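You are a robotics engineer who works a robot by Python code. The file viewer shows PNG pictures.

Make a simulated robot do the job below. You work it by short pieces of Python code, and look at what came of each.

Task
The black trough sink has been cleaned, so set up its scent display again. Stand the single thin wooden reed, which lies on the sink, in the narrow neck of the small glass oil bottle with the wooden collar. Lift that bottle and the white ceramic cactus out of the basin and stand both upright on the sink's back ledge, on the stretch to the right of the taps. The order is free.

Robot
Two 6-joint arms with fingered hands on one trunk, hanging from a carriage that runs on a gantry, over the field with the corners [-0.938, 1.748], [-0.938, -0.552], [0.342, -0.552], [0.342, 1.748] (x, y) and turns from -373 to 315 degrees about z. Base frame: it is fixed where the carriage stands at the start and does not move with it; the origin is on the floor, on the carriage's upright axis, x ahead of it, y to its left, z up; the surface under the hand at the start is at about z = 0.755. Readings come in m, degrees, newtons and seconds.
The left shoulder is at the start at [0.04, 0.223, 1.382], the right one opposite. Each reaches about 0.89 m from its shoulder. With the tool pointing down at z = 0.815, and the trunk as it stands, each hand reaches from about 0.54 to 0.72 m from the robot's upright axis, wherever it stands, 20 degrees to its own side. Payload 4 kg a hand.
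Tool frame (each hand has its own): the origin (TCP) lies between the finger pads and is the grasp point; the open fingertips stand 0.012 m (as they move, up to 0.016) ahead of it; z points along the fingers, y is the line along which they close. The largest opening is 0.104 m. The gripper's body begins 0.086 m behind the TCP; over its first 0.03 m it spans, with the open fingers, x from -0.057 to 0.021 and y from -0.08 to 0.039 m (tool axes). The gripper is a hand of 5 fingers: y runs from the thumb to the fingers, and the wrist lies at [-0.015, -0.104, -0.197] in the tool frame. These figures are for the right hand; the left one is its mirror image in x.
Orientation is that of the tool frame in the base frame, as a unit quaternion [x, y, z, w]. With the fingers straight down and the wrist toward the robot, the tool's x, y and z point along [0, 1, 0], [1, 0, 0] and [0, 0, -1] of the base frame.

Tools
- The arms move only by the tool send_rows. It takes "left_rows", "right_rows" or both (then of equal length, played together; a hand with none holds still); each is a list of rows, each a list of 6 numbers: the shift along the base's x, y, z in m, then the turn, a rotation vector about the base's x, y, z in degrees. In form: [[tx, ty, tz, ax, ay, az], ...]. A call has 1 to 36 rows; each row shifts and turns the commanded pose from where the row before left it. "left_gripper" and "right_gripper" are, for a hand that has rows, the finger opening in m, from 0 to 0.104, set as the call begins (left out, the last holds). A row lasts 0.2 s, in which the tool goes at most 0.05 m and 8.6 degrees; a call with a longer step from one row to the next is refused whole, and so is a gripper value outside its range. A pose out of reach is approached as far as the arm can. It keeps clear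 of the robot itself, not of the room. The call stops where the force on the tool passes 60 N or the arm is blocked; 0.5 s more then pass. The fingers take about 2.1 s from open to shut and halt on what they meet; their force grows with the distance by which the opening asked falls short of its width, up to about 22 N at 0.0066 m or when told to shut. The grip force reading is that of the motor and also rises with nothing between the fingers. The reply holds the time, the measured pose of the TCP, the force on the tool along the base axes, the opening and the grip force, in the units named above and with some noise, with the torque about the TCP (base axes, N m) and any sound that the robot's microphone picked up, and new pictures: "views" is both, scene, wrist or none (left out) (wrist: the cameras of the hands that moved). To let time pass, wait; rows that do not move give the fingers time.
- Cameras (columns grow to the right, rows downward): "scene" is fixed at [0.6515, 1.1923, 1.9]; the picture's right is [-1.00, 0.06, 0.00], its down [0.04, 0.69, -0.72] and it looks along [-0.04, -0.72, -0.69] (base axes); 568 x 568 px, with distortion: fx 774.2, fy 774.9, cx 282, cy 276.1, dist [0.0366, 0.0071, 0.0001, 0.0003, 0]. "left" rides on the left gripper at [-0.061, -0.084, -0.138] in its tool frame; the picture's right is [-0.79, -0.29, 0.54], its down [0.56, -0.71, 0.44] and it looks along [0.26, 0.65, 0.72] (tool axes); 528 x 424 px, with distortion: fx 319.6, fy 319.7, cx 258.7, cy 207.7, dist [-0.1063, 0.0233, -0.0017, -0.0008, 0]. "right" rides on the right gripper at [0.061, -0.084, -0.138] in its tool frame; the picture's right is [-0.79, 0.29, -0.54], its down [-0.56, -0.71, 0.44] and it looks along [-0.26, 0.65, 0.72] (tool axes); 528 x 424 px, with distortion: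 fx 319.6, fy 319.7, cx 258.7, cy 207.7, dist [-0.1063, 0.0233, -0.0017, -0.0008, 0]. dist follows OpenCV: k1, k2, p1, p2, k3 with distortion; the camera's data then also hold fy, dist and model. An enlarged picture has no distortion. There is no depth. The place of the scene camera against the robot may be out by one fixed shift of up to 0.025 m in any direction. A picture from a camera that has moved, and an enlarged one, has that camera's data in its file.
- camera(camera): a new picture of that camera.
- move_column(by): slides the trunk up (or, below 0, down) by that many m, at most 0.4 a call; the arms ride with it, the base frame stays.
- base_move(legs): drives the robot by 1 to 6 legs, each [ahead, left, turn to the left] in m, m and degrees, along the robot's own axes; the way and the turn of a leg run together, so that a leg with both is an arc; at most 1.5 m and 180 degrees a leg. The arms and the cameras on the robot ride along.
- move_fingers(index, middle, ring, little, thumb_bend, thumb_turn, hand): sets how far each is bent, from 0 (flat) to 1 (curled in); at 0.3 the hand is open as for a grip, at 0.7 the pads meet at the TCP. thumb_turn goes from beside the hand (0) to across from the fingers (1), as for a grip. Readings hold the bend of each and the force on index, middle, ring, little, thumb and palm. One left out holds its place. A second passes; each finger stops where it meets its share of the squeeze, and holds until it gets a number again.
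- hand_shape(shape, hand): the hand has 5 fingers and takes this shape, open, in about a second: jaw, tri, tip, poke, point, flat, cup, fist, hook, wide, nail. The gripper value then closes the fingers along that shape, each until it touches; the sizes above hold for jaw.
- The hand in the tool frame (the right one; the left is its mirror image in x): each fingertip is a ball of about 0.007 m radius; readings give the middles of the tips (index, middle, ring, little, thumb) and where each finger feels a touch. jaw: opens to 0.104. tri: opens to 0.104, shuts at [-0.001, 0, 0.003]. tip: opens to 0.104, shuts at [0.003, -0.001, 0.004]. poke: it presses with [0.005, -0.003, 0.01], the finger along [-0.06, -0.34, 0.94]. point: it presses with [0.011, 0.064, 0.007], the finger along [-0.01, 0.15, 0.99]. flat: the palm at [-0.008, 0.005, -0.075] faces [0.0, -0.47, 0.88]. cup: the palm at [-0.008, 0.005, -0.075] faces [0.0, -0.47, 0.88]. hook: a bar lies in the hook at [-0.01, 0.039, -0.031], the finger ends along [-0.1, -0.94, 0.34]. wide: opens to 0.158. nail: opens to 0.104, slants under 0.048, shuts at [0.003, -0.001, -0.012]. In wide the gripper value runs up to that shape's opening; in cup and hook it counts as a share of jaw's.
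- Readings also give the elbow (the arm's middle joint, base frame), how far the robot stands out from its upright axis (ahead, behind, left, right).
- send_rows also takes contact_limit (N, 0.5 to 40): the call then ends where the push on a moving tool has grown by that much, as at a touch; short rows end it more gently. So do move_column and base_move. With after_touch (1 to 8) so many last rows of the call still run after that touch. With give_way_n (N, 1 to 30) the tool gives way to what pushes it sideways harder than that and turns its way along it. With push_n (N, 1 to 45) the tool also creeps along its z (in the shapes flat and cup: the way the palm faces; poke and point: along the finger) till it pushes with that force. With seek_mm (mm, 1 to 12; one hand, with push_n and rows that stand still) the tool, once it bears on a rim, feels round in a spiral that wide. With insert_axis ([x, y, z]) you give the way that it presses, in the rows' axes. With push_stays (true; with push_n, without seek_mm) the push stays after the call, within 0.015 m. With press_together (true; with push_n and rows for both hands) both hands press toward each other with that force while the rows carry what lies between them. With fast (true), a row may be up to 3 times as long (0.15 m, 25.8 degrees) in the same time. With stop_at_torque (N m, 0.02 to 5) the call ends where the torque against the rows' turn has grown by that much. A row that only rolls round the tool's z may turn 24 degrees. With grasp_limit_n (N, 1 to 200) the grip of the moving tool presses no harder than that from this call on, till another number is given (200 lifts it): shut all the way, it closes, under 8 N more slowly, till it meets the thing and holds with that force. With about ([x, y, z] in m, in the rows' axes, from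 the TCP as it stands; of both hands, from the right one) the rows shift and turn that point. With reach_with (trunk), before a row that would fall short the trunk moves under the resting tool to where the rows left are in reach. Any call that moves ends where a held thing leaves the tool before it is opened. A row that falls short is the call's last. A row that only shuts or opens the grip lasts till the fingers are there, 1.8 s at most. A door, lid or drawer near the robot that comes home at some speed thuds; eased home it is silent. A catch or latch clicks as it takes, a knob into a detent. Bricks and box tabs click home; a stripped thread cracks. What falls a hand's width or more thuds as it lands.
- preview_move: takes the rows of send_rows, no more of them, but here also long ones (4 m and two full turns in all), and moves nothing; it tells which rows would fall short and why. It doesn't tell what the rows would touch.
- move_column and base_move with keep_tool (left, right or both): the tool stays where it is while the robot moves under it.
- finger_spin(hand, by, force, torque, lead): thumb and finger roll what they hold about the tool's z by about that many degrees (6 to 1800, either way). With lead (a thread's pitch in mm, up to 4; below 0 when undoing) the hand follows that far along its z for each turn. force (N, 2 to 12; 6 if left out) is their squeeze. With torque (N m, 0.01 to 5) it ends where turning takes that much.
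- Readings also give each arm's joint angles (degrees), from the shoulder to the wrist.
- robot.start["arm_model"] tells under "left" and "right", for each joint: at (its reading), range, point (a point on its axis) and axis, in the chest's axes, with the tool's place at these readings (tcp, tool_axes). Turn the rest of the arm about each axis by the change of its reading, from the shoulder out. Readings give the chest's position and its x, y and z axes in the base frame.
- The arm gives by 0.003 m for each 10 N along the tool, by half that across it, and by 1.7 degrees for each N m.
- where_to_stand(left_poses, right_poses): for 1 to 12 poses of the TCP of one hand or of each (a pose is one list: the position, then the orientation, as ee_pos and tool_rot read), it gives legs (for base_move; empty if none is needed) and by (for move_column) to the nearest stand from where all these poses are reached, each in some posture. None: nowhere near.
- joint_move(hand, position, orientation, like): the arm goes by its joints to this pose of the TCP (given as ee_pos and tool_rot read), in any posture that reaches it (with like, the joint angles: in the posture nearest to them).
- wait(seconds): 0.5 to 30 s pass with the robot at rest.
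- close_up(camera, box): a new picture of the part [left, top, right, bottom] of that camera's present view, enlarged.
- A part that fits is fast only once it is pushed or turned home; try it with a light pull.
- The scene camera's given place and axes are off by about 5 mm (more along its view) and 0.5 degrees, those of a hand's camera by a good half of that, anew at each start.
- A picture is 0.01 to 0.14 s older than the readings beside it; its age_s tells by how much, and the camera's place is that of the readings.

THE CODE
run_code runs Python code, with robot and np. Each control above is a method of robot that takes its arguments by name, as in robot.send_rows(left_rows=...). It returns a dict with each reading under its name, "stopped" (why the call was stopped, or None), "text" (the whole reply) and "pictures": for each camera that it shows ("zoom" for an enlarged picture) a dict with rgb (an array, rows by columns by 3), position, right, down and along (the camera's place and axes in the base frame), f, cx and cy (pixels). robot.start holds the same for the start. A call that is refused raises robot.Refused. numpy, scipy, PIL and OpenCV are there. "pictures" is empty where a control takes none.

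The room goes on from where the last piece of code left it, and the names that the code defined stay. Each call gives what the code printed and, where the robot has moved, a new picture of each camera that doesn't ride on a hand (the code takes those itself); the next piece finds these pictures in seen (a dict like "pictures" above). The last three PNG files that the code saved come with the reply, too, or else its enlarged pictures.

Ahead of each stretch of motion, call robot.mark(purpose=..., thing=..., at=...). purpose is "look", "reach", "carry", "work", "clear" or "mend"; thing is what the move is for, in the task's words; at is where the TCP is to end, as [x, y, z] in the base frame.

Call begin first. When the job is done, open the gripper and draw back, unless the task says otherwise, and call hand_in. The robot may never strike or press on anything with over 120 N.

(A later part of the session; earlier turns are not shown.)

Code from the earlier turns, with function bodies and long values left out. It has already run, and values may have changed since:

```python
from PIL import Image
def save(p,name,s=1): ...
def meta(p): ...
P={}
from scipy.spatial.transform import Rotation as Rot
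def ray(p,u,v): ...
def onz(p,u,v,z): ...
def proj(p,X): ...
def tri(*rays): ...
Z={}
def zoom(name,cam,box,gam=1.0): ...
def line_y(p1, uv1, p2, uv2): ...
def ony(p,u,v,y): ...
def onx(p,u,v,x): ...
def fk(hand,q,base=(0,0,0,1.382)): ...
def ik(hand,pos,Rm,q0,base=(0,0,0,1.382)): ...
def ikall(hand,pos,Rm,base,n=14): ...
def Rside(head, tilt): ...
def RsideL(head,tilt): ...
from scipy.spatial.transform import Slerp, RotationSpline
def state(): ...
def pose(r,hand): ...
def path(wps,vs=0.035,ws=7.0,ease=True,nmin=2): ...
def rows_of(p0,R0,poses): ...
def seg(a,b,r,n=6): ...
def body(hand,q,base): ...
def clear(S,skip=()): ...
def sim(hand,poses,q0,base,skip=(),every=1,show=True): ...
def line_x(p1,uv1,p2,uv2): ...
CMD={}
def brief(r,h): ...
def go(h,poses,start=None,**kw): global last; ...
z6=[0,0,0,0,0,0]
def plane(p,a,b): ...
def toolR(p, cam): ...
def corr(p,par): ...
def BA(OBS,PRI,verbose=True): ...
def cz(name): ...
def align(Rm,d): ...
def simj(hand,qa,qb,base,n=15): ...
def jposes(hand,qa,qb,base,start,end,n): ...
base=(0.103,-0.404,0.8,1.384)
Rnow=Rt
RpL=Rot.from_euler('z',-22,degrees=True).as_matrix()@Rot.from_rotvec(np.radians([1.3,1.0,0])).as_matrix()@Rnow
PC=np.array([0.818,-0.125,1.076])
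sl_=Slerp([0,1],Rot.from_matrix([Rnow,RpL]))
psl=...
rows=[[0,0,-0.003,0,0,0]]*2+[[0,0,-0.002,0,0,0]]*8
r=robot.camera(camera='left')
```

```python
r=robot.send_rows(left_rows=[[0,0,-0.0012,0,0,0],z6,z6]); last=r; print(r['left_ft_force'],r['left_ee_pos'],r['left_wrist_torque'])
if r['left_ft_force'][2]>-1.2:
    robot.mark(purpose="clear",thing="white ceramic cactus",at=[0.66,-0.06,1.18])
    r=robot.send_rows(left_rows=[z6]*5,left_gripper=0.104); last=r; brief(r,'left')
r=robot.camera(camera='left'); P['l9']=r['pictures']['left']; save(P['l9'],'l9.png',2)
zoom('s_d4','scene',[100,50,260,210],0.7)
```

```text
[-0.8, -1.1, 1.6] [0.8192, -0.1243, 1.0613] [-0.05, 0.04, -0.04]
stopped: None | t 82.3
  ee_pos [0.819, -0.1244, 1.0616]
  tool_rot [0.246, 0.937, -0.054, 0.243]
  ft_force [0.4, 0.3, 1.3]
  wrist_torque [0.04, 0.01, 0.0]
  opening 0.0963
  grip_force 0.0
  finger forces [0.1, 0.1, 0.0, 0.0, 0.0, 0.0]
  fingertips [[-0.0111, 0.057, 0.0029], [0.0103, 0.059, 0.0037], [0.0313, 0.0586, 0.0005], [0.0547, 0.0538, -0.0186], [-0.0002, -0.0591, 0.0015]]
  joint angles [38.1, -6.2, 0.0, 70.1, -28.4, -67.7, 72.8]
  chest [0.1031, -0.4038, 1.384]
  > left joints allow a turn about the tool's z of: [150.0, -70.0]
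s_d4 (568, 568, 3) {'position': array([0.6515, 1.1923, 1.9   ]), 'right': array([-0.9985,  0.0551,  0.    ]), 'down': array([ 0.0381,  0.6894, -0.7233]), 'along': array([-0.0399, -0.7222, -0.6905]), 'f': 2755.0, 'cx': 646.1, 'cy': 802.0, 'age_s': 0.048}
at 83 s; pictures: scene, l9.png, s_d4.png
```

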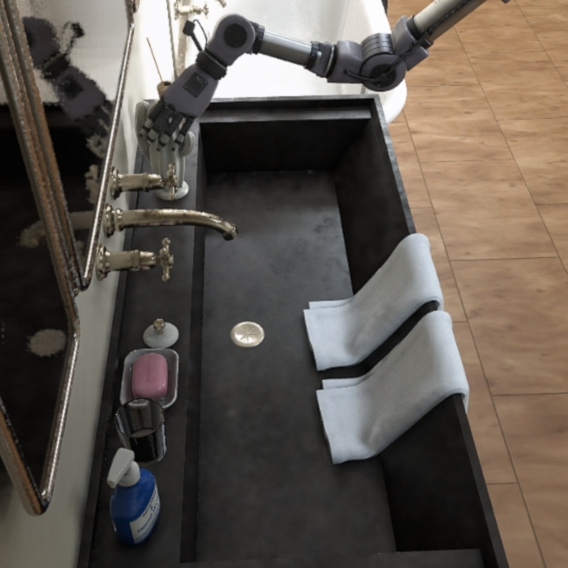

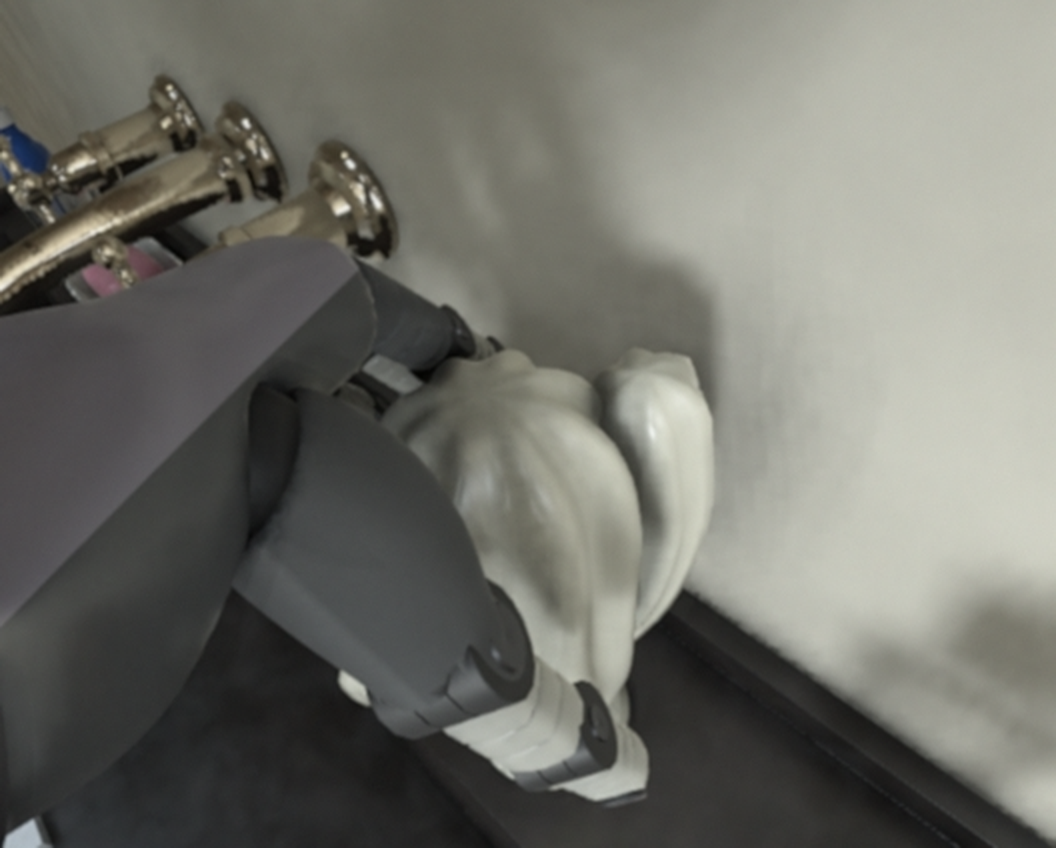

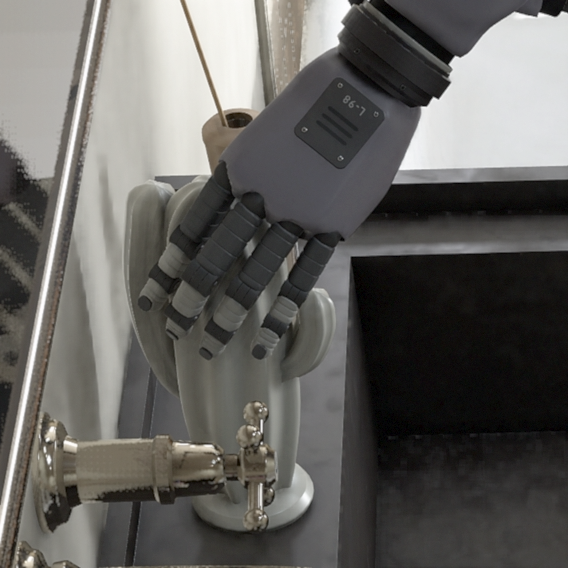

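```python
T,Rt=pose(last,'left'); CMD['left']=(T,Rt)
Te=np.array([0.66,-0.06,1.16])
psl=path([CMD['left'],(T-0.08*Rt[:,2],Rt),(Te,Rt)],vs=0.028)
sim('left',psl,last['left_joint angles'],base,('cactus',),every=2)
robot.mark(purpose="clear",thing="white ceramic cactus",at=Te.tolist())
r=go('left',psl)
r=robot.camera(camera='left'); P['l10']=r['pictures']['left']; save(P['l10'],'l10.png',2)
zoom('s_e','scene',[85,25,275,215],0.7)
a=np.asarray(robot.camera(camera='scene')['pictures']['scene']['rgb']).astype(float); b=np.asarray(P['scene']['rgb']).astype(float)
Image.fromarray(np.clip(np.abs(a-b)*4,0,255).astype(np.uint8)).save('diff.png')
```

```text
0 [ 0.817 -0.123  1.071] [ 38  -6   0  71 -28 -69  72] dq 1 err 0.0000 (0.055, 'cam', 'mirror')
2 [ 0.801 -0.114  1.113] [ 39  -5   0  80 -26 -77  68] dq 5 err 0.0000 (0.056, 'hand', 'mirror')
4 [ 0.761 -0.097  1.143] [ 36  -4   0  92 -24 -85  63] dq 7 err 0.0000 (0.082, 'hand', 'mirror')
6 [ 0.712 -0.078  1.156] [ 31  -1   0 104 -21 -92  61] dq 6 err 0.0000 (0.125, 'elbow', 'rim')
8 [ 0.669 -0.063  1.16 ] [ 26   3   0 114 -17 -98  60] dq 4 err 0.0000 (0.11, 'elbow', 'rim')
9 [ 0.66 -0.06  1.16] [ 25   4   0 116 -17 -99  60] dq 2 err 0.0000 (0.107, 'elbow', 'rim')
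stopped: None | t 85.4
  ee_pos [0.6605, -0.0603, 1.1574]
  tool_rot [0.246, 0.937, -0.054, 0.243]
  ft_force [0.3, -0.3, -0.1]
  wrist_torque [0.04, -0.01, 0.02]
  opening 0.0963
  grip_force 0.1
  finger forces [0.0, 0.0, 0.1, 0.1, 0.0, 0.0]
  fingertips [[-0.0111, 0.057, 0.0029], [0.0103, 0.059, 0.0037], [0.0313, 0.0586, 0.0005], [0.0547, 0.0538, -0.0186], [-0.0002, -0.0591, 0.0015]]
  joint angles [25.0, 3.5, 0.0, 116.3, -16.8, -98.2, 60.4]
  chest [0.1032, -0.4038, 1.384]
  > left joints allow a turn about the tool's z of: [170.0, -30.0]
s_e (568, 568, 3) {'position': array([0.6515, 1.1923, 1.9   ]), 'right': array([-0.9985,  0.0551,  0.    ]), 'down': array([ 0.0381,  0.6894, -0.7233]), 'along': array([-0.0399, -0.7222, -0.6905]), 'f': 2319.5, 'cx': 588.9, 'cy': 749.5, 'age_s': 0.042}
at 86 s; pictures: scene, l10.png, s_e.png, diff.png
```

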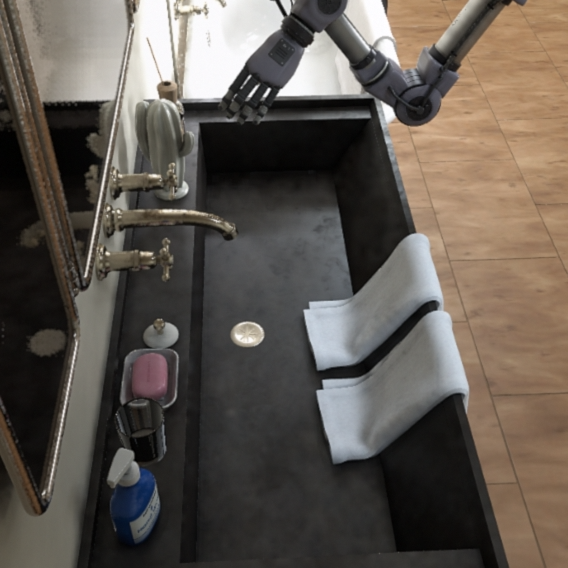

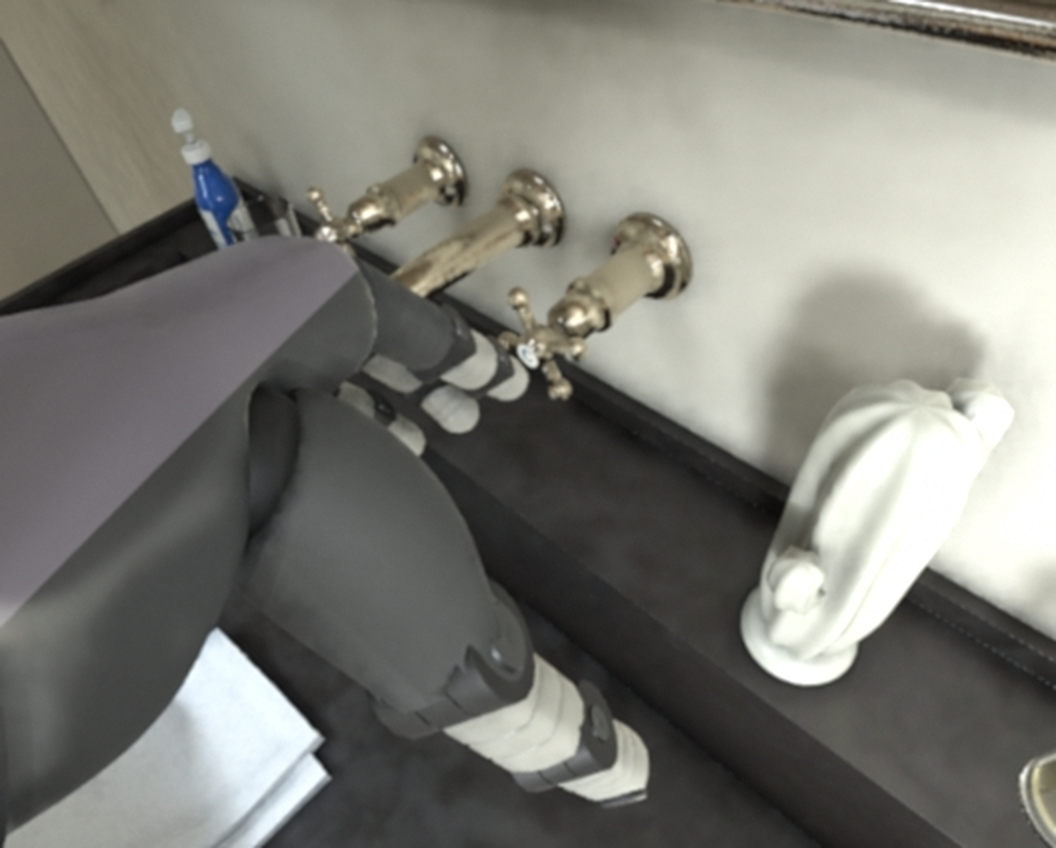

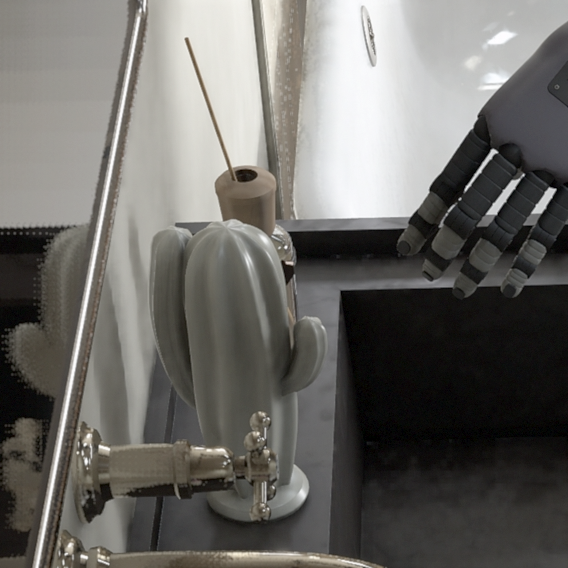

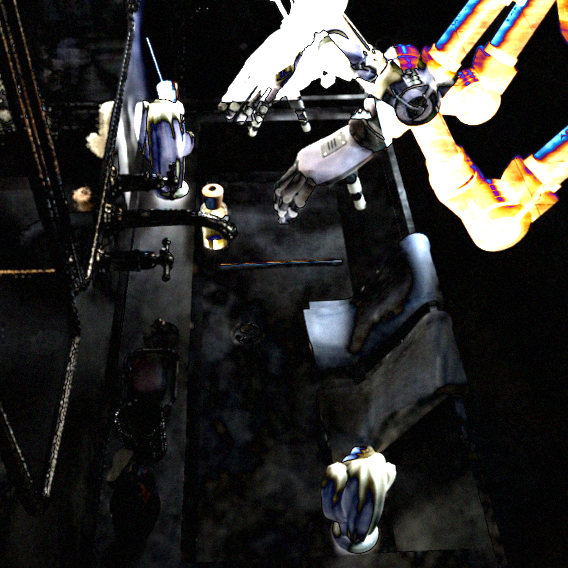

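```python
zoom('l_f','left',[340,170,528,360],1.3)
zoom('s_e2','scene',[85,25,275,215],0.7)
print('still',np.abs(np.asarray(Z['s_e']['rgb']).astype(float)-np.asarray(Z['s_e2']['rgb'])).mean())
print('cactus top',tri(ray(cz('s_e2'),220,228),ray(cz('l10'),930/2,402/2)),'foot',onz(cz('s_e2'),258,489,0.903))
print('neck',onz(cz('s_e2'),244,175,0.898+0.157))
```

```text
l_f (425, 528, 3) {'position': array([ 0.6055, -0.1305,  1.3059]), 'right': array([ 0.6925, -0.7145, -0.0998]), 'down': array([-0.5807, -0.4699, -0.6648]), 'along': array([ 0.4282,  0.5183, -0.7403]), 'f': 649.7, 'cx': -90.0, 'cy': 81.7, 'age_s': 0.039}
s_e2 (568, 568, 3) {'position': array([0.6515, 1.1923, 1.9   ]), 'right': array([-0.9985,  0.0551,  0.    ]), 'down': array([ 0.0381,  0.6894, -0.7233]), 'along': array([-0.0399, -0.7222, -0.6905]), 'f': 2319.5, 'cx': 588.9, 'cy': 749.5, 'age_s': 0.037}
still 0.8799169724922303
cactus top (array([ 0.8232, -0.1201,  1.1107]), [8.693169297806407e-06, 8.693169297770872e-06]) foot [ 0.8177 -0.1149  0.903 ]
neck [ 0.8219 -0.2847  1.055 ]
at 88 s; pictures: l_f.png, s_e2.png
```

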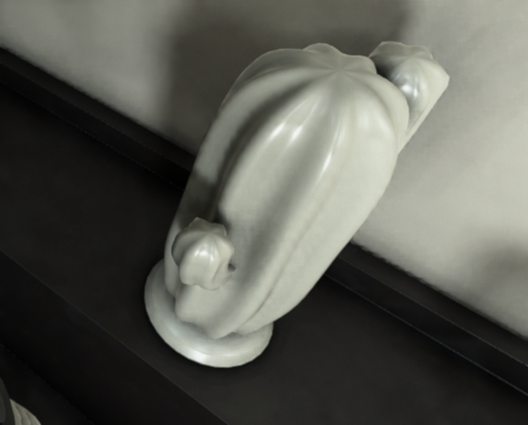

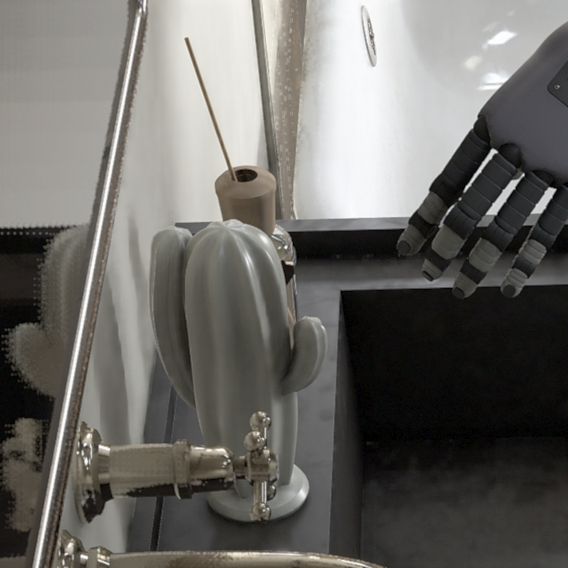

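Request:
hand_in()

```text
Handed in.
```

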